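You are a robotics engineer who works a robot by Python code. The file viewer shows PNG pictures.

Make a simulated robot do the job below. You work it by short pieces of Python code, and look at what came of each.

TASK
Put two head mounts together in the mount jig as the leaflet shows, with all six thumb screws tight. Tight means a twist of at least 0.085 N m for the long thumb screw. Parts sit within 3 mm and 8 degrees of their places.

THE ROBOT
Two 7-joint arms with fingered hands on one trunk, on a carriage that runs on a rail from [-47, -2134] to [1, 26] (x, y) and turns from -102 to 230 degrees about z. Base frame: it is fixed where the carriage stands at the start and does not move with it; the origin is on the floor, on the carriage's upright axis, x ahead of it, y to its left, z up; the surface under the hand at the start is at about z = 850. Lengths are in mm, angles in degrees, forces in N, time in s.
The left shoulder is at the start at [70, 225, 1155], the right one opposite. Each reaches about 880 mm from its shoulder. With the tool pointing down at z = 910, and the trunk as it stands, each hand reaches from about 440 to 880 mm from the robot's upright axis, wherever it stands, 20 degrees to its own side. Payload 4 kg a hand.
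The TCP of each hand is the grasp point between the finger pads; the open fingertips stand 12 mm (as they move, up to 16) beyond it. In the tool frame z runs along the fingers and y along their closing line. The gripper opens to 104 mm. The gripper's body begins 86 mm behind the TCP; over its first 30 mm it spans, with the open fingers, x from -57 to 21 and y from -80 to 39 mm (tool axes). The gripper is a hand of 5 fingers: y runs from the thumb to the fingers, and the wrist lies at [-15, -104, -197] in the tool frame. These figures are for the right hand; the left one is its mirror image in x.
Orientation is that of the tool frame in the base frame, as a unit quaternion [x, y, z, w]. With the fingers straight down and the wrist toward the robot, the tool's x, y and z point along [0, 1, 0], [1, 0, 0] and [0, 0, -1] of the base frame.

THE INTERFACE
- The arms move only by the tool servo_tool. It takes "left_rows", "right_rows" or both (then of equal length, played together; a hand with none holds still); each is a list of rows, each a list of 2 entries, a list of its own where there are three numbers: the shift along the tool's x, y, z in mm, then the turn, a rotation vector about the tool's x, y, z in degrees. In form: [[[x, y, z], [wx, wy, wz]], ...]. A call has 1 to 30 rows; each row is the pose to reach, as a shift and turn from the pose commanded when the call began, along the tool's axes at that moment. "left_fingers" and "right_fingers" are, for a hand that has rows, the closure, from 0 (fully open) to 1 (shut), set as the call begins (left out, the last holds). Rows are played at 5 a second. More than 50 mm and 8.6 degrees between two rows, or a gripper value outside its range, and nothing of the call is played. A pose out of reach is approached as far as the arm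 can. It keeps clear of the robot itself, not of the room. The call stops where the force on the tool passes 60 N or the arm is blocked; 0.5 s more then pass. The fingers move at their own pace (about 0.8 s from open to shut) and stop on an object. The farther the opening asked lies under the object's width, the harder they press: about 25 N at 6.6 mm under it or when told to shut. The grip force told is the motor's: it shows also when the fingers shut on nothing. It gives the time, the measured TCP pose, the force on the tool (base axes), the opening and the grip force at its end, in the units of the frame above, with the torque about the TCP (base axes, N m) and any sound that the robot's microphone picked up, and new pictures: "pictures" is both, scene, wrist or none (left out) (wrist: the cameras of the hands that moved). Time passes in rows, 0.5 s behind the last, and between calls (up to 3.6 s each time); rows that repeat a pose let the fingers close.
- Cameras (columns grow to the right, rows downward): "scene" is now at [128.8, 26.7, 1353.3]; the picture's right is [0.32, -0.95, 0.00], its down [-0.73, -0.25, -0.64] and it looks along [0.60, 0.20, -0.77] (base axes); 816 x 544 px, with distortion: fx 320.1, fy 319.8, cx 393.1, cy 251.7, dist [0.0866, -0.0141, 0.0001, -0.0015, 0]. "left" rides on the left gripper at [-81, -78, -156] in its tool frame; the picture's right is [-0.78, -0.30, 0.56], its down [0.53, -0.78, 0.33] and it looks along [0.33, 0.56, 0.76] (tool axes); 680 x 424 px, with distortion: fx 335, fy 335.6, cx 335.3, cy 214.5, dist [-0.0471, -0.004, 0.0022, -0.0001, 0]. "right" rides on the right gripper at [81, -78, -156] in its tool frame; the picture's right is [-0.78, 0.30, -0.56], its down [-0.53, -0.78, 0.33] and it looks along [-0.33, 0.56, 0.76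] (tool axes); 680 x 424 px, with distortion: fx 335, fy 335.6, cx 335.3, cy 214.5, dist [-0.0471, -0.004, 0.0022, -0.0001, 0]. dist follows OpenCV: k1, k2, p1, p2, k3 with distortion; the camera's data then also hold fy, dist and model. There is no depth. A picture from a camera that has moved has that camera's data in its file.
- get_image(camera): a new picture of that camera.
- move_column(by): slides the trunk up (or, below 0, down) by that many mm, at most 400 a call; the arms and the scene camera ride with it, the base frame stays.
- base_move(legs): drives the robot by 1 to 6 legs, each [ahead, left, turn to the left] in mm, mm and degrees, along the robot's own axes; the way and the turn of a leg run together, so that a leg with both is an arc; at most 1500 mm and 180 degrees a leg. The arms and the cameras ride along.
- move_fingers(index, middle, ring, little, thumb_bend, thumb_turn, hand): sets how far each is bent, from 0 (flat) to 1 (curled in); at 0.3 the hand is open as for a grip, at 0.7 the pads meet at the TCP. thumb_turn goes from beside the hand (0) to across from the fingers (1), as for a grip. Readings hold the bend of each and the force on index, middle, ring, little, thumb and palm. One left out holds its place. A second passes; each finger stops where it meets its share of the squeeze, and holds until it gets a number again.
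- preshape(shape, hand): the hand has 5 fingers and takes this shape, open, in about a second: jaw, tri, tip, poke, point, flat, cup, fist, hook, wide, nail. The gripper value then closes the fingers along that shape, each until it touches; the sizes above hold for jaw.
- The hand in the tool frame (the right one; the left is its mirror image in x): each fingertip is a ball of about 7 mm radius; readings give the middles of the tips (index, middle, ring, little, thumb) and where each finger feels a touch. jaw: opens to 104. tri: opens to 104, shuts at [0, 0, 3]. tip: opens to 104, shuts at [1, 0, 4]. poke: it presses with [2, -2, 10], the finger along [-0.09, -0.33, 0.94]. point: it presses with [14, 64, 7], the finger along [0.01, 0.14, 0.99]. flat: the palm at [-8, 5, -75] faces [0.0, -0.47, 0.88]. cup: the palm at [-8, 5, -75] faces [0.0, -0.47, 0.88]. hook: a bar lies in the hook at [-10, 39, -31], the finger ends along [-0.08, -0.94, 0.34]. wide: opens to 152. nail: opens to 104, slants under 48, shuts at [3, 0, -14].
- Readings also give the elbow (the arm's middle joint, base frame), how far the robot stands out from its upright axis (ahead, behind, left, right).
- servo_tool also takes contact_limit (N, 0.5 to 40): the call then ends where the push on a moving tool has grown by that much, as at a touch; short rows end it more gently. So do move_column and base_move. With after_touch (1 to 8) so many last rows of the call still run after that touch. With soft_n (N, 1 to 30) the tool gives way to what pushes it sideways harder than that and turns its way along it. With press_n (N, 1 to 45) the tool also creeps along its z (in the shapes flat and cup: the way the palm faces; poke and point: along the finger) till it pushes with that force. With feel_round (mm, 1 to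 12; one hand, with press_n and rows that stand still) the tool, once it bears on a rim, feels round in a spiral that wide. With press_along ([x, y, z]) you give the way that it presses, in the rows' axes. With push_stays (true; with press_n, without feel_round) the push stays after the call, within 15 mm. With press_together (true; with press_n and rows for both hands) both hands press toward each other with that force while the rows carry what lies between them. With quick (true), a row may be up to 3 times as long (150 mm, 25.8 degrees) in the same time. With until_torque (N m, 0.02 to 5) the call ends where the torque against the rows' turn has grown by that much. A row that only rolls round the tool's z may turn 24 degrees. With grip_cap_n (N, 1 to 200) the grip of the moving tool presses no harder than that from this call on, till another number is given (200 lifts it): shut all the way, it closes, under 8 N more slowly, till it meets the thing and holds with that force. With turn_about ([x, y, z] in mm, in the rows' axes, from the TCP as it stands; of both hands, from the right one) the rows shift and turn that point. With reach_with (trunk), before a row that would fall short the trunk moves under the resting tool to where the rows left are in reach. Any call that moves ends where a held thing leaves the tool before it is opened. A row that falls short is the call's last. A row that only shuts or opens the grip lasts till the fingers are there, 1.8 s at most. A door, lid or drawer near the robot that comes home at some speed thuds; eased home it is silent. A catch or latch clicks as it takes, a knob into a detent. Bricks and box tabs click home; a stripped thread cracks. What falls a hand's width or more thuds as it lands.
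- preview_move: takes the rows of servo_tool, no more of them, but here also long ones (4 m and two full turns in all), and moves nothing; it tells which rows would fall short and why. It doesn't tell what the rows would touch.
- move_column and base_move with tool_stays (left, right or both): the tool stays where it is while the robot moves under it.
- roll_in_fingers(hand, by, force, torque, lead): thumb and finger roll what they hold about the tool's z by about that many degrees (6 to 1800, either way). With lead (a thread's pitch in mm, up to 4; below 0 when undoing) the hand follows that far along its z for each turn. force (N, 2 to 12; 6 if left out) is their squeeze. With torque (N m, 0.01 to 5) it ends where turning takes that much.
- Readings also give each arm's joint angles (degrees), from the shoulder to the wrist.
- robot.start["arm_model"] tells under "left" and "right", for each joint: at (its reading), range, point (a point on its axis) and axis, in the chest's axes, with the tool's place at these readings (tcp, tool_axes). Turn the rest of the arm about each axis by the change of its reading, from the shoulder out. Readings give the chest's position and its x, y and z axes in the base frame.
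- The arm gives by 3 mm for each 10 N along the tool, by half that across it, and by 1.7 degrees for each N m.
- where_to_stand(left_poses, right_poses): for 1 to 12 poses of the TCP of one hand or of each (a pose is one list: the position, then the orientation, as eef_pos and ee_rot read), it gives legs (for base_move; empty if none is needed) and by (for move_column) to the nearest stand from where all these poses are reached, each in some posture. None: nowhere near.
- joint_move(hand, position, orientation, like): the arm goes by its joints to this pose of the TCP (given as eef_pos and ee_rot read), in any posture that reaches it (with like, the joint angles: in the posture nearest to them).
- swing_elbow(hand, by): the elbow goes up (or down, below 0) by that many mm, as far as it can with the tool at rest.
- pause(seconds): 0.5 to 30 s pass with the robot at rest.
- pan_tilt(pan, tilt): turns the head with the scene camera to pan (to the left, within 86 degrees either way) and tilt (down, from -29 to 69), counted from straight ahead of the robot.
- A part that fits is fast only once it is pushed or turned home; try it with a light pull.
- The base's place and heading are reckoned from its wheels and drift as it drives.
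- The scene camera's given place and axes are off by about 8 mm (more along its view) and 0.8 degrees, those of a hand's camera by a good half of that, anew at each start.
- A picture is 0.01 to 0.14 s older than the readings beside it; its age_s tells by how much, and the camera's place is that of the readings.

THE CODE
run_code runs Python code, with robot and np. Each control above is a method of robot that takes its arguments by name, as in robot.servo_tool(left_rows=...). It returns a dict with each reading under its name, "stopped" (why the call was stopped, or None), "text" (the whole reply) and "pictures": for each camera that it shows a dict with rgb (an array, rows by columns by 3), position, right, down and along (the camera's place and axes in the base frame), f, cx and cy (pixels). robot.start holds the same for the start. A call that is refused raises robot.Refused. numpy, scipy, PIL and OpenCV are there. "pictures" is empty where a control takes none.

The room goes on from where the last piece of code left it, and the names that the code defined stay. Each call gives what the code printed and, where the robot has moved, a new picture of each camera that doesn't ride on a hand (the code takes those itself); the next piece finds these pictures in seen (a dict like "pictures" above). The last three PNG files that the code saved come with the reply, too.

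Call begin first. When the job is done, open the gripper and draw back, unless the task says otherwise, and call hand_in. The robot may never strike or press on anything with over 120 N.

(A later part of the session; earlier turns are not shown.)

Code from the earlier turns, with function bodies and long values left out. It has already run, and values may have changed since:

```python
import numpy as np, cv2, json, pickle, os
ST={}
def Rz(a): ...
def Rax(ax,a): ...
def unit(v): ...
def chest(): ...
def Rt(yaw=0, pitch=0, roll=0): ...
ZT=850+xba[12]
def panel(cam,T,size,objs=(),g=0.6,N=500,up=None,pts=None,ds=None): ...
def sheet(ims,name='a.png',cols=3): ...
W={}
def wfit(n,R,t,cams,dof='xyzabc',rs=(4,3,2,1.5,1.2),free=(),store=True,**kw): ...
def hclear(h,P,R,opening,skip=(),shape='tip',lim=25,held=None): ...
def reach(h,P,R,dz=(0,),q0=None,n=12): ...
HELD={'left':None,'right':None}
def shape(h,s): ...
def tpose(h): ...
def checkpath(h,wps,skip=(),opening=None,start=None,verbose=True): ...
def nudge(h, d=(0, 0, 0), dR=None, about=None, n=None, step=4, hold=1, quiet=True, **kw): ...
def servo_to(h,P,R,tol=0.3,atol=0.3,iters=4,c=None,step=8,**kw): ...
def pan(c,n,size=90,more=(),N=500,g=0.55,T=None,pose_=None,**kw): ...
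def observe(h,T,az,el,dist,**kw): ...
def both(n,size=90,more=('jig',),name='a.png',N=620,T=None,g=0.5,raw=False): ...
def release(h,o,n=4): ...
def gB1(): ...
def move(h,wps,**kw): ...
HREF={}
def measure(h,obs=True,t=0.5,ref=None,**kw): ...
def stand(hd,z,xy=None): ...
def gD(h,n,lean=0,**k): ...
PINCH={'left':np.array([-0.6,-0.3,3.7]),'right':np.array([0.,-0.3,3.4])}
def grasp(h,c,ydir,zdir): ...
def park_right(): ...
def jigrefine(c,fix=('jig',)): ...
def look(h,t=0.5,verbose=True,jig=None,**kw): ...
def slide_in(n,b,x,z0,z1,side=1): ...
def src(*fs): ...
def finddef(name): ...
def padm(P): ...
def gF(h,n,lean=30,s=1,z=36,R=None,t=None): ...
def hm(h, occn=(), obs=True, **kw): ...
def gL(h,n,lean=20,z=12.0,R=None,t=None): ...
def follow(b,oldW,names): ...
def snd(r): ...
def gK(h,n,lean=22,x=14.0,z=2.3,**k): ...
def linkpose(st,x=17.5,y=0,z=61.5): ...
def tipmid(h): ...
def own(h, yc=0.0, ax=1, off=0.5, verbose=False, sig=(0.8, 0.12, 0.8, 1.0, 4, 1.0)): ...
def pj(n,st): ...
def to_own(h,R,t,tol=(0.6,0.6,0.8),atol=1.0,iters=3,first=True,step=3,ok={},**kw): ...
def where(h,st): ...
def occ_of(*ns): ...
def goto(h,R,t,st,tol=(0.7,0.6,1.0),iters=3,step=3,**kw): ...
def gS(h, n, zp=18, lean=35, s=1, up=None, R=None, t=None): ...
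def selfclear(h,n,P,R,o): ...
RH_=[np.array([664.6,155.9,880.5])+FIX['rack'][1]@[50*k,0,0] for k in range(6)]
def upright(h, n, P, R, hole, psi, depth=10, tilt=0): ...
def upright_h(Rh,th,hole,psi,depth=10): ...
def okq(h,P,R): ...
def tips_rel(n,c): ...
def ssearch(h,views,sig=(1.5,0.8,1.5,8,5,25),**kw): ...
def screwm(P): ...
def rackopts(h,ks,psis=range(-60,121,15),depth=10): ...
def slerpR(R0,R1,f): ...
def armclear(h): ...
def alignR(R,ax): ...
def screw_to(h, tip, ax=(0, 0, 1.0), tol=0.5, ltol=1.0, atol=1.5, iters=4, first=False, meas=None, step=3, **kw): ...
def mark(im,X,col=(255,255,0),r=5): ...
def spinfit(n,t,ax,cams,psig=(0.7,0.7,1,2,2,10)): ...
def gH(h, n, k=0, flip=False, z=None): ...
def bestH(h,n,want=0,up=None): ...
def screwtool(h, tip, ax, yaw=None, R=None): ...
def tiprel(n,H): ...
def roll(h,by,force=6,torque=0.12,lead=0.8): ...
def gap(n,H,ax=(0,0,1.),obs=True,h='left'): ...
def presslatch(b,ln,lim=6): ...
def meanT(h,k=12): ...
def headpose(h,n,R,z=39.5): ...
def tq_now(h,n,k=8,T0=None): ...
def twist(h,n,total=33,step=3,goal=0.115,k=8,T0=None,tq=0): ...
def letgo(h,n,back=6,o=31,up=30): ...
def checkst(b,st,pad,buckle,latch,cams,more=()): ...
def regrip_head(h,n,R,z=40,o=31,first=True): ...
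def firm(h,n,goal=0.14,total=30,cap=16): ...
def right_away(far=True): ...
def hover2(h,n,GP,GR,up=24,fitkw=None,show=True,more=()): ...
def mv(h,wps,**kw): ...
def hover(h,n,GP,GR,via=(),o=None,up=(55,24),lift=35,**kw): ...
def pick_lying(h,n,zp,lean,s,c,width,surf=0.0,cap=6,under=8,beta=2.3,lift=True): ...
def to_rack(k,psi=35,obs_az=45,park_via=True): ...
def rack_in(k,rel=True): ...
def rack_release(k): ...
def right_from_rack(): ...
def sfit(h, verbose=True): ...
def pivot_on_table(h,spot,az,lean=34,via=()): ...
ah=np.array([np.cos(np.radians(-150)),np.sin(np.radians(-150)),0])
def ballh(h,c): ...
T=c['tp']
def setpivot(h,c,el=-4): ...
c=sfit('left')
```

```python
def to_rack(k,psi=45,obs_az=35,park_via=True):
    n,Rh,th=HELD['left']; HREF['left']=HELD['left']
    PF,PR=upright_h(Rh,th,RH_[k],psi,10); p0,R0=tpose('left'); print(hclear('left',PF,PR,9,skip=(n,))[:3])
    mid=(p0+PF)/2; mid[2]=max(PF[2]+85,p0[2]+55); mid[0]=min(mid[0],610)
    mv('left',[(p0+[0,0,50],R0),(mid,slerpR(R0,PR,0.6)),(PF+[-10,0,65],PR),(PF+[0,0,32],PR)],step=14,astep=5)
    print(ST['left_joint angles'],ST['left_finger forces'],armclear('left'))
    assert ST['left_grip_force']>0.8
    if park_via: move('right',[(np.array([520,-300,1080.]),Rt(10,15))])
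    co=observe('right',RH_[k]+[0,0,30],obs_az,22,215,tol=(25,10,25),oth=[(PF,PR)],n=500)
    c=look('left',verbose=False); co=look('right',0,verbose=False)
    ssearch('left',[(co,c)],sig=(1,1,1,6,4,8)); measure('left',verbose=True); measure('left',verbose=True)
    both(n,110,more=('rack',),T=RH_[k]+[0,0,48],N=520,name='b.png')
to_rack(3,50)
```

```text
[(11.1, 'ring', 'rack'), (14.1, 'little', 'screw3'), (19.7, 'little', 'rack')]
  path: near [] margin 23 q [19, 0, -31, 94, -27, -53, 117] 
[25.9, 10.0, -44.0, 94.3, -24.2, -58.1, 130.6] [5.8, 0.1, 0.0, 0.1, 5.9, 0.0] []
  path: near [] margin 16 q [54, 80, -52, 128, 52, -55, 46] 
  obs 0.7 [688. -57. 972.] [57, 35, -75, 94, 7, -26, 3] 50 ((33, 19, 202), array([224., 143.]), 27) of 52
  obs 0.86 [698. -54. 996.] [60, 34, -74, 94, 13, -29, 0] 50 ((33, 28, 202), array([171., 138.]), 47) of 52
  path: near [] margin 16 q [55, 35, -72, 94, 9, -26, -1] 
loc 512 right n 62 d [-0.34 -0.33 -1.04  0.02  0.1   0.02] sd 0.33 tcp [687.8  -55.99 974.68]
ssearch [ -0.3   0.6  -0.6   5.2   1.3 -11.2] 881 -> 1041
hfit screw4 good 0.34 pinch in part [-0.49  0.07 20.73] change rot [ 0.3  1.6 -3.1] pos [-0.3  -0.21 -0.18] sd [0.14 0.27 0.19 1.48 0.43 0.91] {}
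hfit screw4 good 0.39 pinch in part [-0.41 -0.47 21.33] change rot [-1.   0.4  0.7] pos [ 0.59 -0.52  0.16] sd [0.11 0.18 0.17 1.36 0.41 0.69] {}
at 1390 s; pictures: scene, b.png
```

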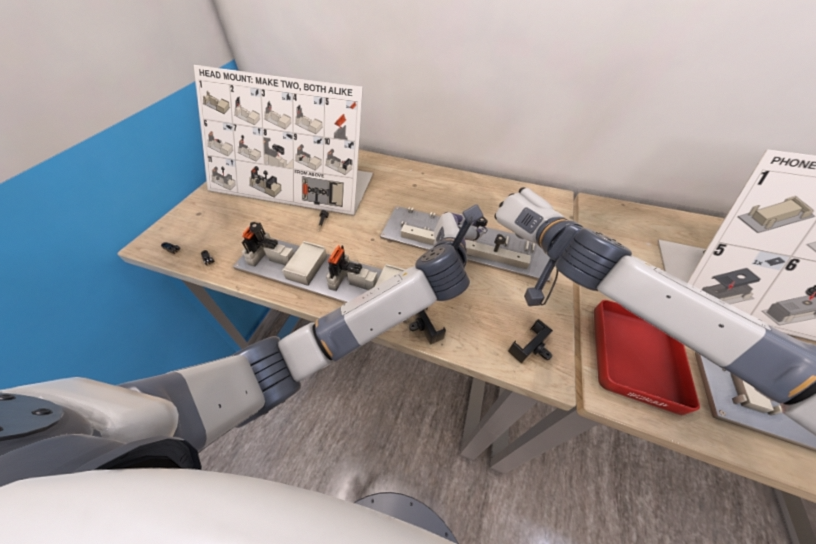

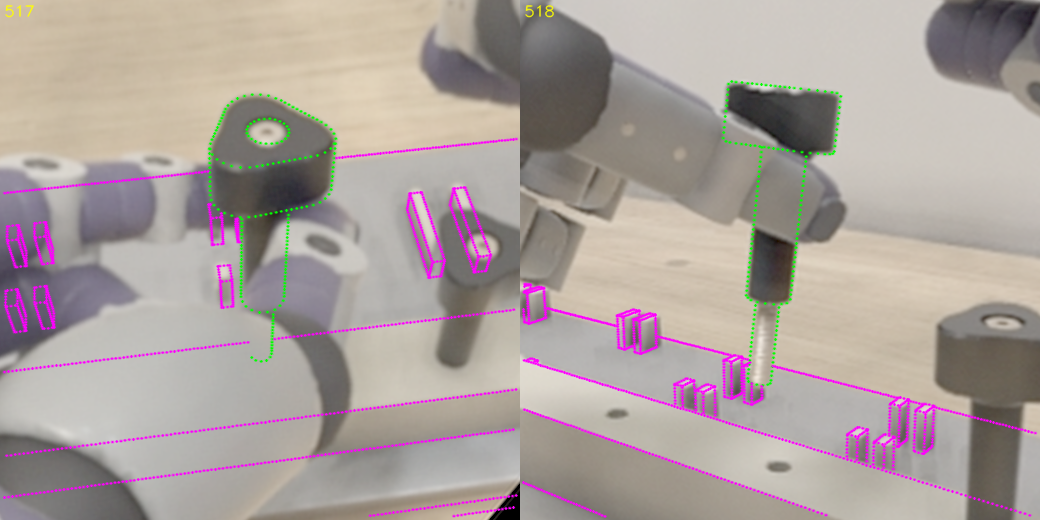

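```python
n,Rh,th=HELD['left']; print(Rh[:,2].round(2))
PF,PR=screwtool('left',RH_[3]-[0,0,11],[0,0,1],R=tpose('left')[1]); cl_=hclear('left',PF,PR,9,skip=(n,)); print(cl_[:4],okq('left',PF,PR))
if cl_[0][0]>3:
    ok=rack_in(3); print(ok)
```

```text
[-0.95 -0.02 -0.31]
[(5.0, 'little', 'screw3'), (5.3, 'ring', 'rack'), (9.0, 'palm', 'screw3'), (13.0, 'wrist', 'clamp1')] (24, [15, 1, -31, 88, -41, -38, 131])
   tip err [  6.68  -1.04 -19.07] tilt 7.9
   tip err [-1.03  0.2  -0.7 ] tilt 0.4
   tip err [-0.14  0.54 -0.69] tilt 0.4
   tip [-0.1 -0.5 -3.5] [0.015 0.01  1.   ] F [-0.02, 0.23, 0.14]
   tip [ -0.   -0.3 -10.2] [0.012 0.013 1.   ] F [0.02, -0.18, -0.17]
True
at 1399 s; pictures: scene, a.png
```

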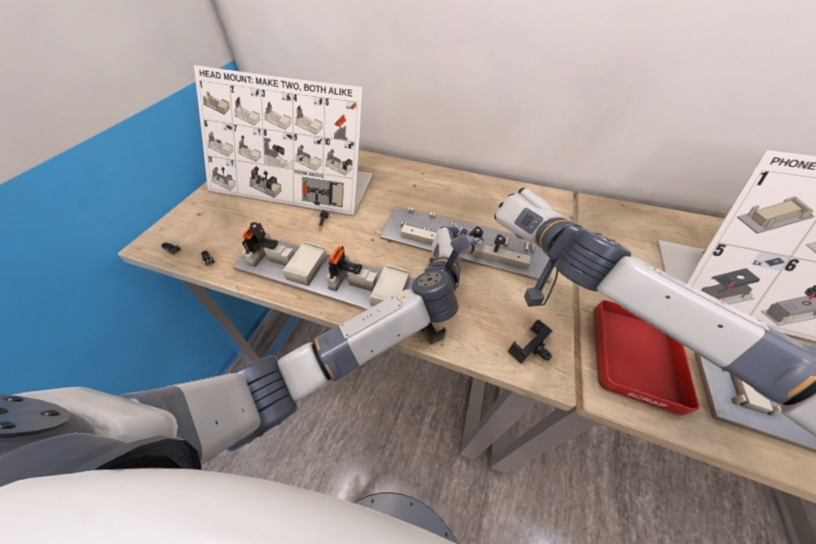

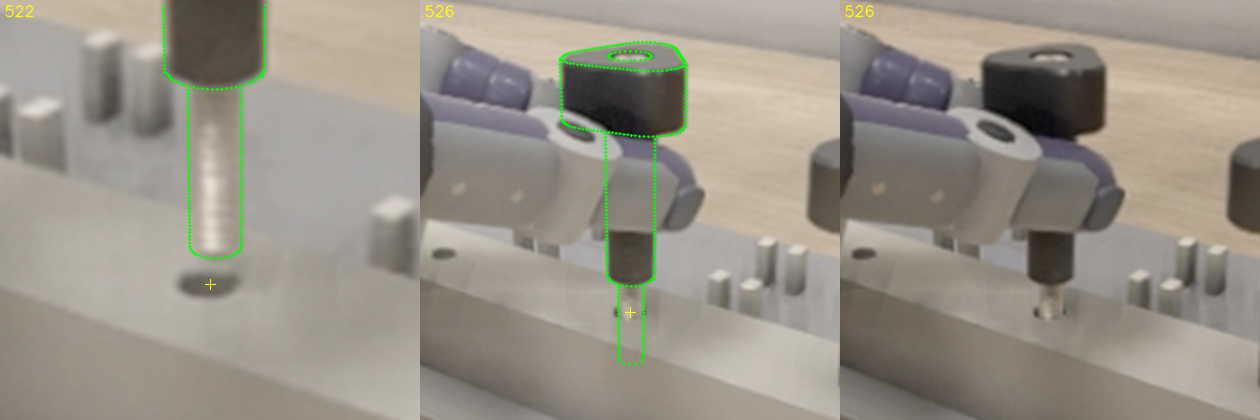

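```python
rack_release(3)
right_from_rack()
GP,GR=gS('left','screw3',20,0,1,up=1.5); print(okq('left',GP,GR),hclear('left',GP,GR,18,skip=('screw3',))[:4],selfclear('left','screw3',GP,GR,7))
c1,c2=hover('left','screw3',GP,GR,o=18,more=('jig',),via=[(np.array([580,80,1000.]),slerpR(tpose('left')[1],GR,0.7))])
```

```text
t=1400.7 stop=None | left p=[659.1, 8.4, 910.6] F=[-0.8, -0.8, -1.0] T=[0.01, -0.01, -0.02] open=21.0 grip=0.1 ff=[0.0, 0.1, 0.1, 0.1, 0.0, 0.0]
   mean F [0.11, -0.16, -0.13]
screw4 score 0.35 shoulder [661.53   5.93 880.69] axis [-0.004  0.001  1.   ] lobe az 9.5
   off hole [ 0.3 -0.   0.2]
  path: near [] margin 16 q [58, 87, -42, 124, 63, -72, 49] 
(13, [73, 10, -97, 72, 51, -102, 136]) [(0.7, 'thumb', 'table'), (1.7, 'index', 'table'), (15.1, 'index2', 'table'), (18.7, 'little', 'jig')] (np.float64(2.9), np.str_('thumb'))
  path: near [] margin 1 q [34, -20, -16, 77, -47, -112, 76] IKFAIL (array([590.,  89., 978.]), array([  39.,  -22.,  -13.,   81.,  -53., -114.,   68.]))
Traceback (most recent call last):
  File "code191", line 4, in <module>
    c1,c2=hover('left','screw3',GP,GR,o=18,more=('jig',),via=[(np.array([580,80,1000.]),slerpR(tpose('left')[1],GR,0.7))])
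          ~~~~~^^^^^^^^^^^^^^^^^^^^^^^^^^^^^^^^^^^^^^^^^^^^^^^^^^^^^^^^^^^^^^^^^^^^^^^^^^^^^^^^^^^^^^^^^^^^^^^^^^^^^^^^^^^
  File "code177", line 16, in hover
    p0,R0=tpose(h); mv(h,[(p0+[0,0,lift],R0)]+list(via)+[(GP+[0,0,up[0]+60],GR),(GP+[0,0,up[0]],GR)])
                    ~~^^^^^^^^^^^^^^^^^^^^^^^^^^^^^^^^^^^^^^^^^^^^^^^^^^^^^^^^^^^^^^^^^^^^^^^^^^^^^^^
  File "code177", line 9, in mv
    try: return move(h,wps,**kw)
                ~~~~^^^^^^^^^^^^
  File "code56", line 4, in move
    settle(0.5); return _move1(h,wps,**kw)
                        ~~~~~~^^^^^^^^^^^^
RuntimeError: path not clear
at 1411 s; pictures: scene, a.png
```

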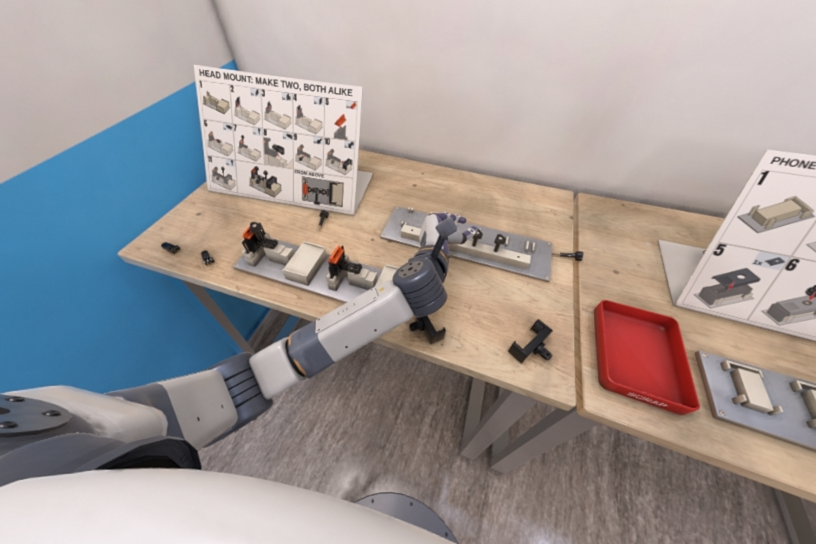

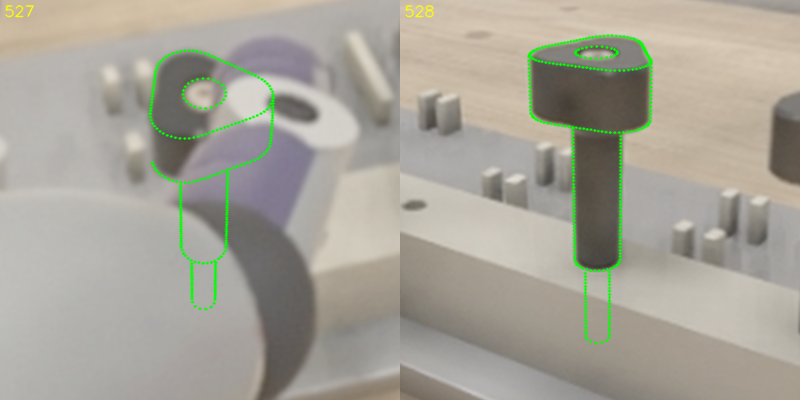

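```python
p0,R0=tpose('left')
for lean in (0,-10,-20):
    GP,GR=gS('left','screw3',20,lean,1,up=1.5)
    Rm=Rz(-50)@GR
    wps=[(p0+[0,0,25],R0),(np.array([590,90,975.]),Rm),(GP+[0,0,60],Rm),(GP+[0,0,45],GR),(GP+[0,0,20],GR)]
    print(lean,checkpath('left',wps))
```

```text
path: near [(11.5, 'thumb', 'screw3')] margin 6 q [72, 11, -92, 74, 48, -107, 134] 
0 (11.5, None)
  path: near [(11.5, 'thumb', 'screw3')] margin 2 q [58, 14, -76, 83, 25, -111, 132] 
-10 (11.5, None)
  path: near [(8.9, 'little', 'jig'), (11.5, 'thumb', 'screw3')] margin 3 q [34, 6, -47, 90, -14, -109, 113] 
-20 (8.9, None)
at 1411 s; pictures: none, as the robot has not moved
```

```python
GP,GR=gS('left','screw3',20,0,1,up=1.5)
print(chest()[0]); reach('left',GP,GR,dz=(0,60,110)); reach('left',GP+[0,0,45],GR,dz=(0,60,110))
print(finddef('column'))
```

```text
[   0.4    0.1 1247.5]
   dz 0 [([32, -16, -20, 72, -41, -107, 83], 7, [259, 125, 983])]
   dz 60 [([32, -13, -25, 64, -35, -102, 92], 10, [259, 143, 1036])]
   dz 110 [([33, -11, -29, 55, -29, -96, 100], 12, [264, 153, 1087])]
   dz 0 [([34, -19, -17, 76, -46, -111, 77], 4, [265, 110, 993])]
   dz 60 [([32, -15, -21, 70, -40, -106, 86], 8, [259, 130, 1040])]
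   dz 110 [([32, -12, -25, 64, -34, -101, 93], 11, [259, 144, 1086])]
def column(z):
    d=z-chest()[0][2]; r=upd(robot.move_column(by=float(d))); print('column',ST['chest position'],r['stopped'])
at 1411 s; pictures: none, as the robot has not moved
```

```python
def lying(x,y,az):
    a=np.array([np.cos(np.radians(az))*np.cos(np.radians(7.9)),np.sin(np.radians(az))*np.cos(np.radians(7.9)),np.sin(np.radians(7.9))]); l=unit(np.cross([0,0,1],a)); u=np.cross(a,l)
    R=np.array([u,np.cross(a,u),a]).T; return R,np.array([x,y,ZT+7.5])-a*20
for x,y in ((575,-110),(570,-60),(565,0),(580,40)):
    for az in (-150,-125,-100):
        R_,t_=lying(x,y,az); o=[]
        for h,lean in (('left',32),('right',0)):
            P,R=gS(h,'screw3',18,lean,1,up=2.5,R=R_,t=t_); q=okq(h,P,R)
            cl_=[v for v in hclear(h,P,R,20,skip=('screw3',)) if v[2]!='table']
            o.append((q[0] if q else None,tuple(map(str,cl_[0])) if cl_ else None))
        print(x,y,az,o)
```

```text
575 -110 -150 [(29, None), (16, None)]
575 -110 -125 [(19, ('21.7', 'thumb3', 'clamp2')), (26, ('24.3', 'index', 'rack'))]
575 -110 -100 [(8, ('20.2', 'thumb3', 'clamp2')), (42, ('21.9', 'index', 'rack'))]
570 -60 -150 [(38, None), (14, None)]
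570 -60 -125 [(28, None), (24, None)]
570 -60 -100 [(18, None), (39, None)]
565 0 -150 [(44, None), (13, None)]
565 0 -125 [(37, None), (22, None)]
565 0 -100 [(26, None), (36, None)]
580 40 -150 [(44, None), (14, None)]
580 40 -125 [(41, None), (23, ('22.9', 'index', 'rack'))]
580 40 -100 [(28, ('20.6', 'index', 'rack')), (31, ('20.5', 'index', 'rack'))]
at 1411 s; pictures: none, as the robot has not moved
```

```python
p0,R0=tpose('left')
mv('left',[(p0+[-10,10,50],R0),(np.array([560,250,1070.]),Rt(10,20)),(np.array([500,480,1100.]),Rt(0,10))]); print(ST['left_joint angles'])
shape('right','tip'); 
GP,GR=gS('right','screw3',20,0,1,up=1.5); print(okq('right',GP,GR),hclear('right',GP,GR,18,skip=('screw3',))[:4],selfclear('right','screw3',GP,GR,7))
c1,c2=hover('right','screw3',GP,GR,o=18,more=('jig',),lift=0,via=[(np.array([540,-150,1080.]),Rt(35,10)),(np.array([580,60,1030.]),GR)])
```

```text
path: near [] margin 15 q [37, 101, -39, 113, 80, -41, 24] 
[39.7, 101.2, -40.9, 112.7, 80.6, -41.3, 23.4]
(33, [61, 10, -75, 66, 74, -52, -22]) [(0.4, 'thumb', 'table'), (1.4, 'index', 'table'), (14.8, 'index2', 'table'), (21.3, 'thumb2', 'table')] (np.float64(4.0), np.str_('thumb'))
  path: near [] margin 18 q [66, 11, -74, 71, 74, -57, -18] 
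loc 529 right n 610 d [-0.29  0.68  0.16  0.01  0.    0.02] sd 0.07 tcp [591.57  86.2  915.65]
  path: near [] margin 33 q [62, 10, -73, 69, 73, -55, -20] 
loc 530 right n 488 d [-0.06  0.04 -0.94 -0.06 -0.03  0.07] sd 0.07 tcp [589.24  87.73 886.25]
screw3 fit n=341 good=0.37 rms=0.22 t=[571.53  95.09 855.25] eul=[ -5.5 -81.8 166.7] sd=[0.23 0.13 0.29 1.41 1.04 0.43]
[62.3, 10.6, -73.7, 69.5, 72.6, -54.2, -19.8]
at 1428 s; pictures: scene, a.png
```

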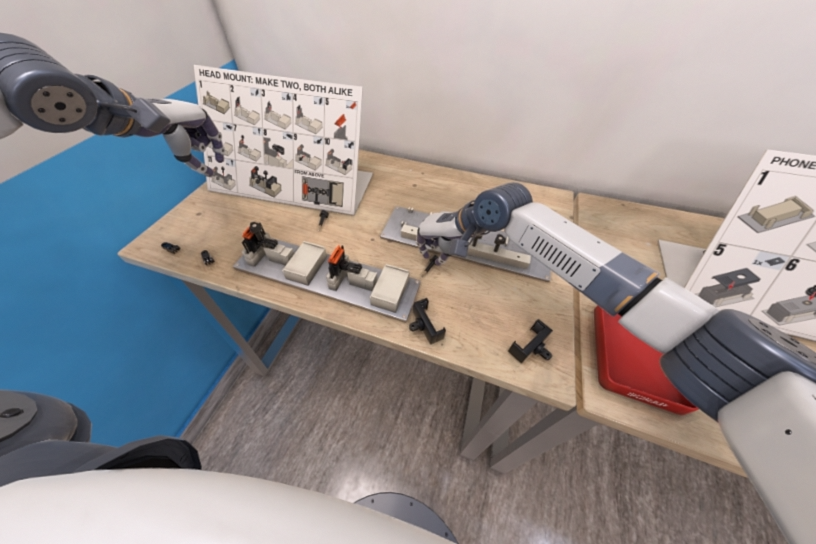

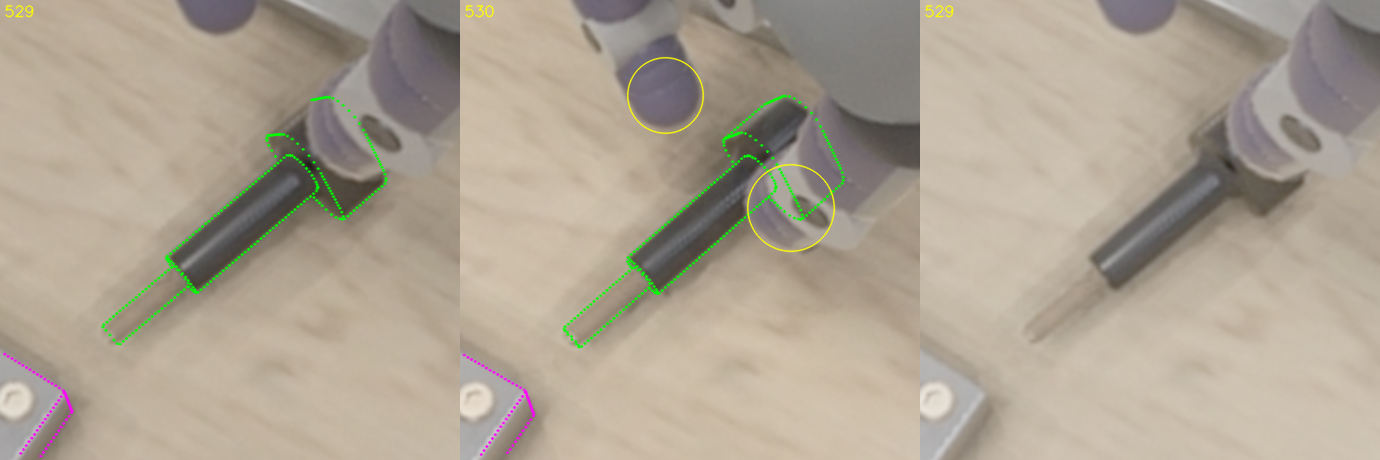

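```python
r=pick_lying('right','screw3',20.5,0,1,c2,9.2,beta=0.5,under=7)
if r['right_grip_force']>1: c=sfit('right')
both('screw3',80,more=(),raw=True,N=460)
```

```text
servo 531 n 419 err [-0.03  0.92 -3.65] 0.28
   servo 532 n 400 err [ 0.06  0.2  -0.09] 0.48
   tips (along, side, up) [array([21. , 15.6,  2.4]), array([ 21.1, -17.2,   3.4])] heights [np.float64(10.1), np.float64(11.0)]
   tips (along, side, up) [array([20.8, 16.1,  1.2]), array([ 20.9, -16.7,   2.2])] heights [np.float64(8.8), np.float64(9.8)]
   F [0.06, -0.28, -0.11] 0.0 0.1
   tips (along, side, up) [array([21.1, 16. , -0.1]), array([ 21.2, -16.8,   0.9])] heights [np.float64(7.6), np.float64(8.6)]
   F [0.01, 0.36, 0.58] 0.5 0.1
t=1435.9 stop=stopped in row 3 (right hand): the force on the tool changed by as much as was asked | right p=[590.9, 87.4, 863.4] F=[0.0, 0.3, -0.1] T=[-0.03, 0.01, 0.0] open=21.2 grip=0.1 ff=[0.0, 0.0, 0.0, 0.1, 0.0, 0.0]
   tips (along, side, up) [array([21.1, 15.9,  0. ]), array([ 21.2, -17.6,   0.9])] heights [np.float64(7.7), np.float64(8.6)]
   F [-0.13, -0.15, 0.26] 0.1 0.0
   tips (along, side, up) [array([21.8, 15.2, -0.4]), array([ 21.1, -16.5,   0.3])] heights [np.float64(7.4), np.float64(8.0)]
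   F [-0.34, -0.22, 2.1] 1.9 0.0
t=1441.1 stop=None | right p=[591.1, 90.1, 862.7] F=[0.1, 0.3, 3.0] T=[0.01, 0.0, 0.01] open=5.1 grip=6.9 ff=[7.4, 0.1, 0.0, 0.1, 5.4, 0.0]
   mean F [-0.01, 0.16, 2.52]
   tips [0.7, 9.9, 3.6] [0.2, -12.7, 2.2] ['right_touch: [[1.1, 5.6, 5.9], -, -, -, [-0.4, -5.9, 2.6]]']
   tips (along, side, up) [array([20.3, 10.6,  0.5]), array([ 21. , -12. ,   2.2])] heights [np.float64(8.1), np.float64(9.8)]
t=1443.4 stop=None | right p=[592.9, 89.1, 868.8] F=[-0.1, -0.5, 0.3] T=[0.03, -0.03, 0.0] open=5.3 grip=6.2 ff=[5.7, 0.0, 0.1, 0.0, 5.6, 0.1]
   mean F [0.03, -0.2, -0.05]
[[1.1, 3.7, 2.9], None, None, None, [0.7, -4.8, 4.2]] [0.7, 9.9, 3.6] [0.1, -11.2, 3.5]
hfit screw3 good 0.21 pinch in part [ 0.92 -0.38 21.07] change rot [-0.3 -3.1  0.3] pos [ 0.03 -0.    0.06] sd [0.39 0.26 0.61 2.92 3.06 1.53] {}
hfit screw3 good 0.21 pinch in part [ 0.89 -0.37 21.11] change rot [-0.2 -1.3  0.4] pos [ 0.05  0.01 -0.02] sd [0.4  0.26 0.61 2.91 2.26 1.26] {}
   axis in tool [-0.98 -0.01 -0.21] origin [20.4 -0.1  8.7]
at 1444 s; pictures: scene, a.png
```

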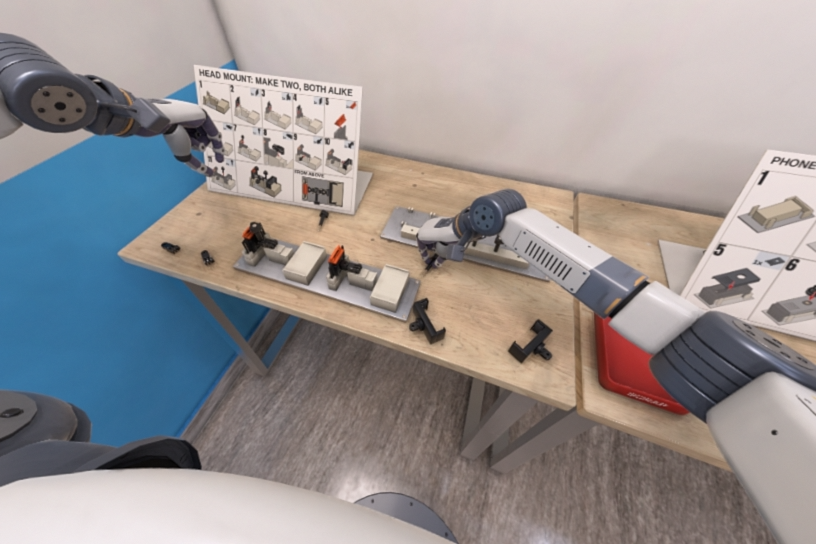

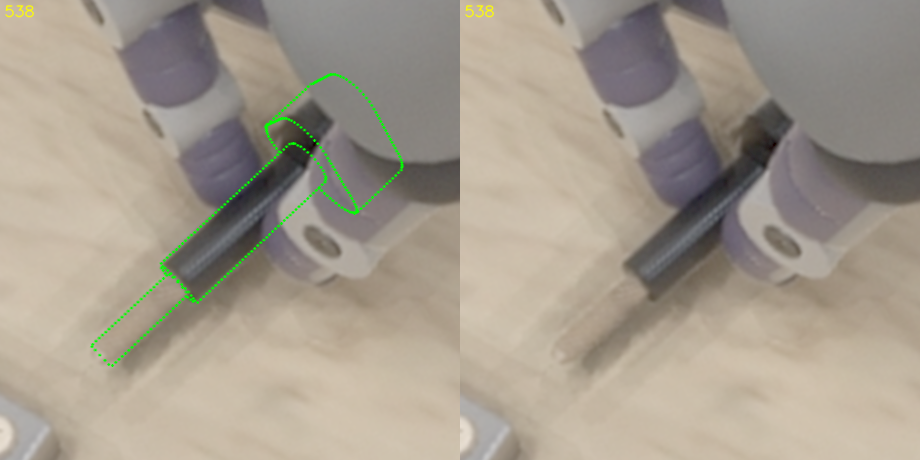

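```python
def relay(h,x,y,az,via=(),o=24):
    n,Rh,th=HELD[h]; p0,R0=tpose(h); a=R0@Rh[:,2]; cur=np.degrees(np.arctan2(a[1],a[0])); d=(az-cur+180)%360-180
    GR=Rz(d)@R0; GP=np.array([x,y,ZT+8.6])-GR@PINCH[h]; hi=max(p0[2]+40,GP[2]+95)
    wps=[(np.r_[p0[:2],hi],R0)]+list(via)+[(np.r_[(p0[:2]+GP[:2])/2-[15,0],hi],Rz(d/2)@R0),(np.r_[GP[:2],hi],GR),(GP+[0,0,18],GR)]
    mv(h,wps,step=20,astep=7)
    c=look(h,verbose=False); c=servo_to(h,GP+[0,0,4],GR,tol=2,atol=2,c=c,iters=1,step=3,contact_limit=3)
    r=nudge(h,[0,0,GP[2]-c['tp'][2]-1.0],step=0.7,contact_limit=2,hold=2); c=look(h,verbose=False); print('   ball height',round(ballh(h,c),1),ST[h+'_mean force'])
    W[n]=(c['tR']@Rh,c['tp']+c['tR']@th); r=release(h,o,4); snd(r); nudge(h,[0,0,40],step=8)
    c=look(h,verbose=False); Rs,ts=W[n]; a=Rs[:,2]; ctr=ts+20*a; W[n]=lying(ctr[0],ctr[1],np.degrees(np.arctan2(a[1],a[0])))
    wfit(n,*W[n],[c],psig=[3,3,0.1,0.5,0.5,5],rs=(5,3,2,1.5,1.2)); sheet([pan(c,n,90,more=(),N=420)],'a.png',1)
relay('right',565,0,-125)
```

```text
path: near [] margin 15 q [73, 9, -97, 85, 41, -95, 115] 
   servo 539 n 261 err [  0.8    0.83 -12.61] 0.52
   servo end 540 [ 1.27 -0.7  -0.76] 0.62
   ball height 8.8 [0.14, -0.45, 0.84]
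t=1456.9 stop=None | right p=[566.4, 0.5, 862.1] F=[0.2, 1.0, 0.0] T=[-0.02, 0.01, 0.0] open=27.1 grip=0.1 ff=[0.0, 0.0, 0.1, 0.0, 0.1, 0.1]
   mean F [0.01, 0.0, 0.03]
screw3 fit n=170 good=0.42 rms=0.18 t=[576.13  18.52 855.29] eul=[ -0.  -82.2  55.6] sd=[0.15 0.2  0.1  0.49 0.49 0.39]
at 1459 s; pictures: scene, a.png
```

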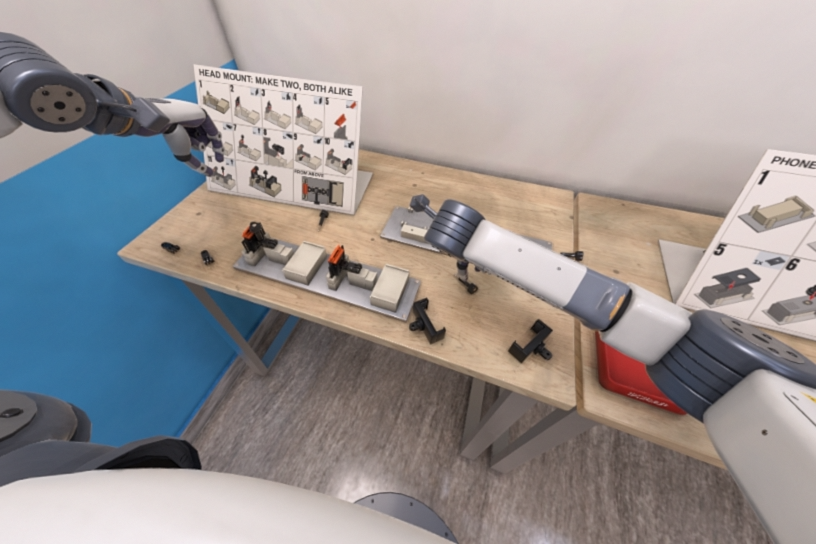

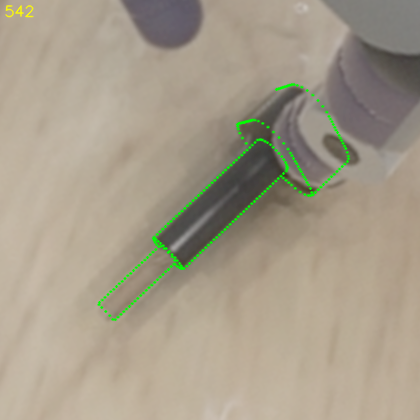

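```python
GP,GR=gS('right','screw6',20,0,1,up=1.5); print(okq('right',GP,GR),hclear('right',GP,GR,18,skip=('screw6',))[:4],selfclear('right','screw6',GP,GR,7))
c1,c2=hover('right','screw6',GP,GR,o=18,more=('rack',),lift=70,via=[(np.array([640,-130,1000.]),GR)])
```

```text
(55, [67, 32, -82, 64, 54, -45, 35]) [(-0.0, 'thumb', 'table'), (1.0, 'index', 'table'), (14.4, 'index2', 'table'), (20.9, 'thumb2', 'table')] (np.float64(4.1), np.str_('thumb'))
  path: near [] margin 10 q [67, 33, -73, 69, 52, -54, 32] 
loc 543 right n 561 d [ 0.31  1.07  0.46 -0.03 -0.01 -0.03] sd 0.07 tcp [ 721.8  -209.05  918.82]
  path: near [] margin 55 q [66, 32, -75, 66, 51, -51, 33] 
loc 544 right n 455 d [-0.76 -0.39 -0.72  0.01 -0.13 -0.06] sd 0.06 tcp [ 723.3  -208.26  886.6 ]
screw6 fit n=349 good=0.32 rms=0.22 t=[ 719.64 -188.71  855.22] eul=[ -7.1 -83.6 104.4] sd=[0.17 0.23 0.29 0.97 1.42 0.43]
[66.6, 32.5, -76.8, 65.9, 52.7, -49.6, 33.2]
at 1468 s; pictures: scene, a.png
```

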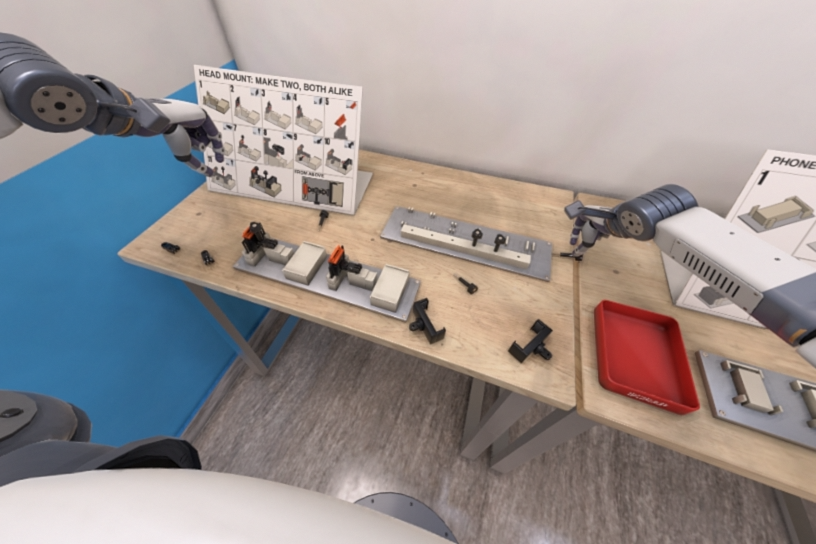

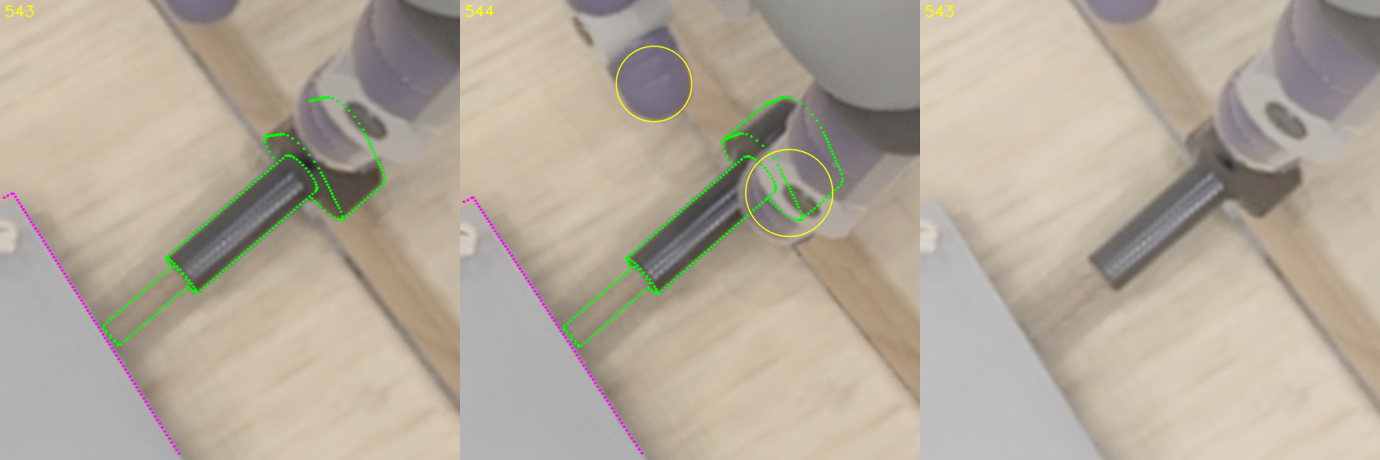

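```python
r=pick_lying('right','screw6',20,0,1,c2,9.2,beta=0.3,under=7)
assert r['right_grip_force']>2
c=sfit('right'); both('screw6',80,more=(),raw=True,N=400,name='b.png')
relay('right',572,-95,-135)
```

```text
servo 545 n 405 err [ 0.53 -1.28 -4.05] 0.35
   servo 546 n 390 err [ 0.33 -0.15  0.21] 0.35
   tips (along, side, up) [array([19.5, 15.8,  3.7]), array([ 21. , -17.8,   4.9])] heights [np.float64(10.5), np.float64(11.9)]
   tips (along, side, up) [array([19.4, 16.6,  2.6]), array([ 20.9, -17. ,   3.8])] heights [np.float64(9.5), np.float64(10.8)]
   F [0.17, -0.09, -0.11] 0.0 0.0
   tips (along, side, up) [array([19.2, 16.6,  1.6]), array([ 20.8, -17. ,   2.8])] heights [np.float64(8.4), np.float64(9.8)]
   F [-0.44, -0.27, -0.25] 0.0 0.1
t=1476.4 stop=stopped in row 4 (right hand): the force on the tool changed by as much as was asked | right p=[723.1, -209.4, 862.1] F=[0.0, 0.3, 0.8] T=[-0.03, -0.02, -0.03] open=17.4 grip=0.1 ff=[0.4, 0.0, 0.1, 0.0, 0.0, 0.0]
   tips (along, side, up) [array([19.7, 17.1,  1.1]), array([ 21.3, -16.7,   2.5])] heights [np.float64(7.9), np.float64(9.5)]
   F [0.18, 0.09, 0.34] 0.5 0.1
t=1478.3 stop=stopped in row 4 (right hand): the force on the tool changed by as much as was asked | right p=[724.3, -209.2, 861.2] F=[0.1, 0.9, 0.9] T=[0.02, 0.02, 0.01] open=17.4 grip=0.0 ff=[0.6, 0.0, 0.0, 0.1, 0.0, 0.1]
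   tips (along, side, up) [array([20.1, 17.3,  1. ]), array([ 21.8, -16.5,   2.5])] heights [np.float64(7.9), np.float64(9.5)]
   F [0.31, 0.11, 0.77] 0.5 0.1
t=1481.4 stop=None | right p=[724.4, -209.2, 861.2] F=[-0.4, -0.9, 0.6] T=[0.01, 0.01, 0.02] open=7.1 grip=6.1 ff=[4.4, 0.0, 0.0, 0.1, 4.8, 0.0]
   mean F [-0.05, -0.06, 0.57]
   tips [1.0, 10.2, 3.8] [1.1, -9.4, 3.1] ['right_touch: [[0.7, 5.3, 5.0], -, -, -, [0.5, -5.2, 4.4]]']
   tips (along, side, up) [array([19.9, 11.5,  1.1]), array([20. , -8.1,  2. ])] heights [np.float64(8.0), np.float64(8.9)]
t=1483.7 stop=None | right p=[723.9, -208.8, 868.8] F=[0.3, -0.4, 0.2] T=[-0.02, -0.03, 0.02] open=7.1 grip=6.0 ff=[4.3, 0.0, 0.0, 0.0, 4.6, 0.0]
   mean F [0.21, -0.13, -0.14]
[[1.2, 5.0, 5.5], None, None, None, [0.0, -4.8, 3.9]] [1.0, 10.2, 3.8] [1.1, -9.4, 3.1]
hfit screw6 good 0.21 pinch in part [ 2.68  0.42 20.49] change rot [ 1.5  0.5 -1.7] pos [-0.67 -0.23  1.01] sd [0.28 0.26 0.66 2.78 1.48 0.74] {}
hfit screw6 good 0.21 pinch in part [ 2.96  0.35 20.35] change rot [0.5 1.  0.1] pos [-0.16 -0.06  0.27] sd [0.29 0.26 0.65 2.55 1.4  0.62] {}
   axis in tool [-1.    0.03 -0.09] origin [20.  -0.2  8. ]
  path: near [(11.1, 'held', 'rack')] margin 12 q [73, 20, -96, 91, 42, -97, 121] 
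   servo 553 n 357 err [  0.81  -0.25 -14.23] 0.31
   servo end 554 [-0.84  1.85  0.54] 0.22
t=1493.6 stop=stopped in row 8 (right hand): the force on the tool changed by as much as was asked | right p=[573.7, -98.0, 862.9] F=[0.7, 0.0, -0.5] T=[-0.03, 0.0, 0.04] open=7.3 grip=6.3 ff=[4.7, 0.0, 0.0, 0.1, 4.3, 0.0]
   ball height 9.6 [0.68, 0.54, 1.02]
t=1495.8 stop=None | right p=[573.8, -98.1, 862.5] F=[-0.8, -0.2, -0.1] T=[-0.03, 0.0, 0.0] open=26.4 grip=0.0 ff=[0.1, 0.1, 0.0, 0.0, 0.1, 0.0]
   mean F [0.09, 0.32, 0.38]
screw6 fit n=170 good=0.40 rms=0.17 t=[587.53 -80.61 855.29] eul=[ -0.1 -82.2  45.1] sd=[0.16 0.18 0.1  0.48 0.48 0.38]
at 1498 s; pictures: scene, b.png, a.png
```

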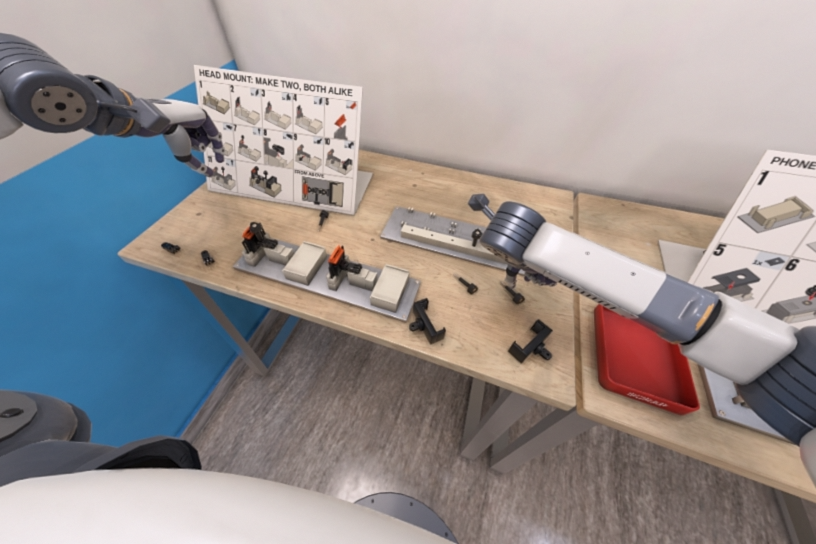

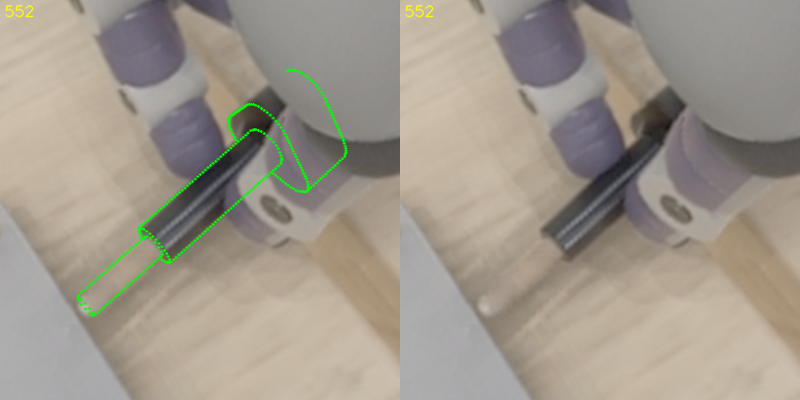

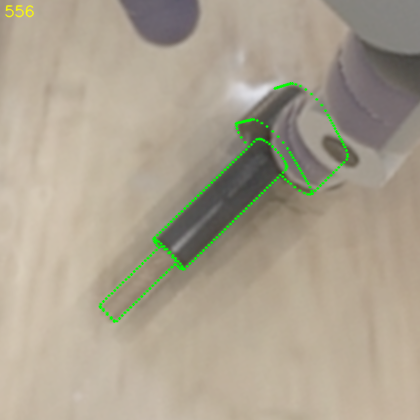

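```python
p0,R0=tpose('right'); mv('right',[(p0+[-10,-20,90],R0),(np.array([520,-300,1080.]),Rt(0,15)),(np.array([500,-400,1150.]),Rt(-10,10))])
shape('right','fist')
GP,GR=gS('left','screw3',18,30,1,up=2.5); print(okq('left',GP,GR),hclear('left',GP,GR,18,skip=('screw3',))[:4],selfclear('left','screw3',GP,GR,7))
c1,c2=hover('left','screw3',GP,GR,o=18,lift=0,via=[(np.array([540,280,1060.]),Rt(-10,15))])
```

```text
path: near [] margin 9 q [83, 88, -68, 124, 64, -71, 49] 
(37, [75, 14, -109, 94, 24, -73, 58]) [(0.6, 'thumb', 'table'), (2.4, 'index', 'table'), (13.4, 'index2', 'table'), (18.5, 'thumb2', 'table')] (np.float64(1.5), np.str_('thumb'))
  path: near [] margin 18 q [66, 17, -89, 100, 20, -83, 42] 
loc 557 left n 432 d [-0.31  1.61  0.   -0.04  0.01  0.01] sd 0.1 tcp [565.23   1.04 918.33]
  path: near [] margin 30 q [53, 15, -78, 97, 10, -83, 32] 
loc 558 left n 390 d [-0.    0.75 -0.77  0.04 -0.08 -0.08] sd 0.08 tcp [564.64   4.29 887.72]
screw3 fit n=273 good=0.64 rms=0.16 t=[576.07  18.62 855.31] eul=[ -3.1 -82.   58.8] sd=[0.29 0.28 0.26 0.68 0.74 0.34]
[53.5, 15.9, -78.5, 97.3, 10.5, -82.9, 33.2]
at 1513 s; pictures: scene, a.png
```

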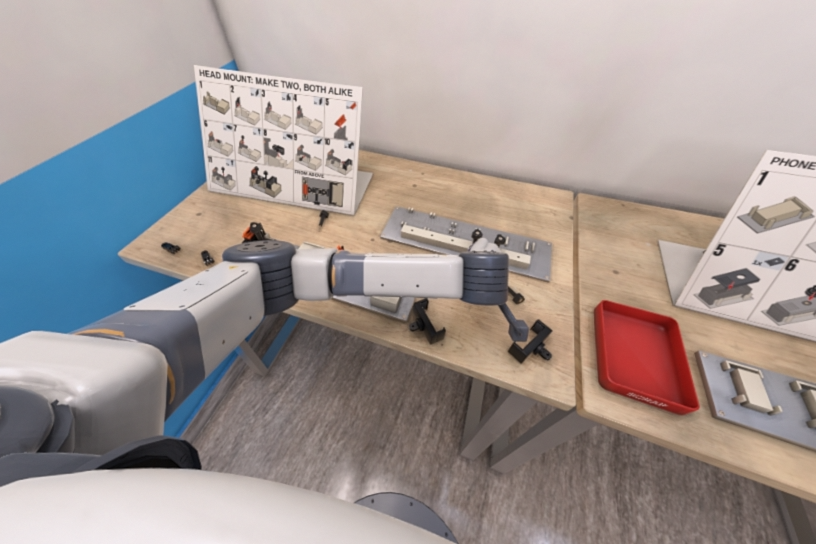

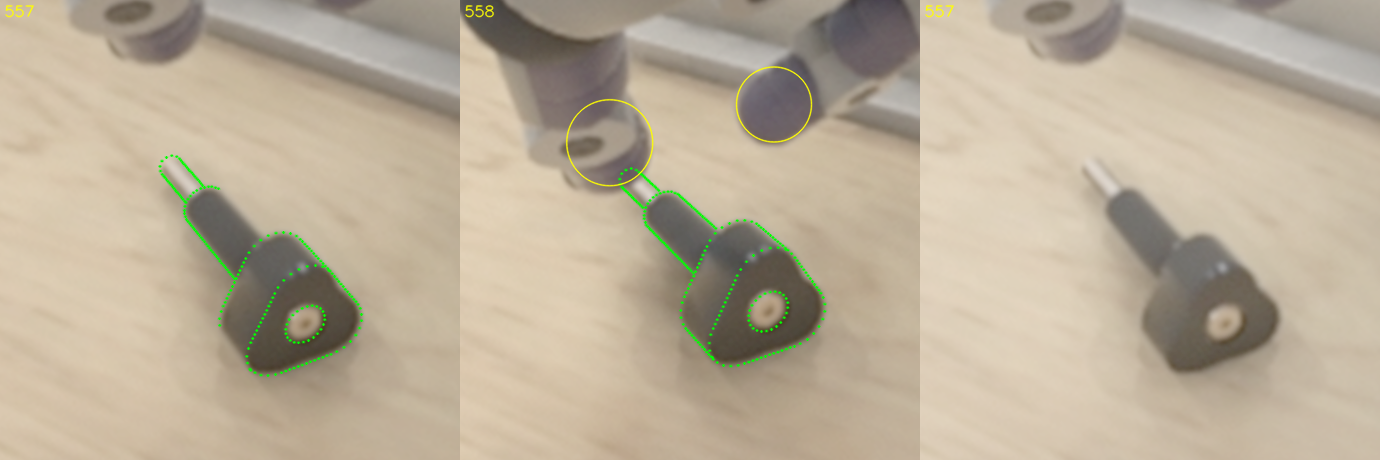

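```python
r=pick_lying('left','screw3',19.5,30,1,c2,9.2,beta=0.7,under=7)
if r['left_grip_force']>1:
    nudge('left',[0,0,12],step=3); c=sfit('left'); rackopts('left',(2,),psis=range(15,76,15))
both('screw3',80,more=(),raw=True,N=420)
```

```text
servo 559 n 349 err [-1.36  0.23 -5.72] 0.51
   servo 560 n 331 err [-0.32  0.21  0.13] 0.22
   tips (along, side, up) [array([19.5, 17.3,  3.9]), array([ 19.9, -15.4,   4.9])] heights [np.float64(11.4), np.float64(12.4)]
   tips (along, side, up) [array([19.9, 16.7,  2.1]), array([ 20.4, -16. ,   3.1])] heights [np.float64(9.6), np.float64(10.6)]
   F [0.06, -0.4, -0.29] 0.0 0.0
t=1519.8 stop=stopped in row 6 (left hand): the force on the tool changed by as much as was asked | left p=[563.0, 1.5, 862.1] F=[-1.1, 1.1, 3.8] T=[-0.01, -0.03, 0.0] open=17.2 grip=0.1 ff=[3.1, 0.0, 0.0, 0.0, 0.0, 0.0]
   mean F [0.03, -0.21, 2.14]
   tips (along, side, up) [array([19. , 16.7,  1.2]), array([ 19.6, -16.4,   2.8])] heights [np.float64(8.6), np.float64(10.3)]
   F [-0.89, 0.73, 2.7] 2.5 0.0
t=1523.3 stop=None | left p=[565.7, 1.0, 862.6] F=[0.3, -0.5, 4.0] T=[-0.04, -0.06, 0.0] open=8.4 grip=6.4 ff=[7.7, 0.0, 0.0, 0.1, 4.6, 0.0]
   mean F [0.8, -0.51, 3.09]
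   tips [-0.9, 11.2, 3.8] [0.4, -10.4, 1.8] ['left_touch: [[-1.9, 8.2, 7.1], -, -, -, [-0.8, -4.7, 3.2]]']
   tips (along, side, up) [array([19.7, 11.9,  1.2]), array([20. , -9.7,  3.8])] heights [np.float64(8.7), np.float64(11.4)]
t=1525.6 stop=None | left p=[565.1, 0.4, 868.0] F=[-0.3, -0.1, 0.1] T=[-0.01, -0.01, 0.02] open=7.8 grip=2.5 ff=[2.3, 0.0, 0.0, 0.0, 2.2, 0.0]
   mean F [0.06, -0.01, -0.27]
[[-1.0, 6.1, 4.2], None, None, None, [-1.5, -4.2, 3.3]] [-0.9, 11.2, 3.8] [0.4, -10.4, 1.8]
hfit screw3 good 0.36 pinch in part [ 2.42  0.76 18.79] change rot [ 1.1  1.8 -1.7] pos [-0.49  0.12 -0.24] sd [0.36 0.26 0.52 1.61 1.08 1.17] {}
hfit screw3 good 0.36 pinch in part [ 2.44  0.8  18.8 ] change rot [ 0.3  0.  -0. ] pos [0.   0.04 0.02] sd [0.35 0.26 0.52 1.61 1.04 1.13] {}
   axis in tool [-0.81  0.03 -0.59] origin [13.8  0.2 16.4]
   hole 2 [(15, 56, 13.1), (30, 50, 14.3), (45, 39, 18.1), (60, 29, 18.1), (75, 23, 15.9)]
at 1527 s; pictures: scene, a.png
```

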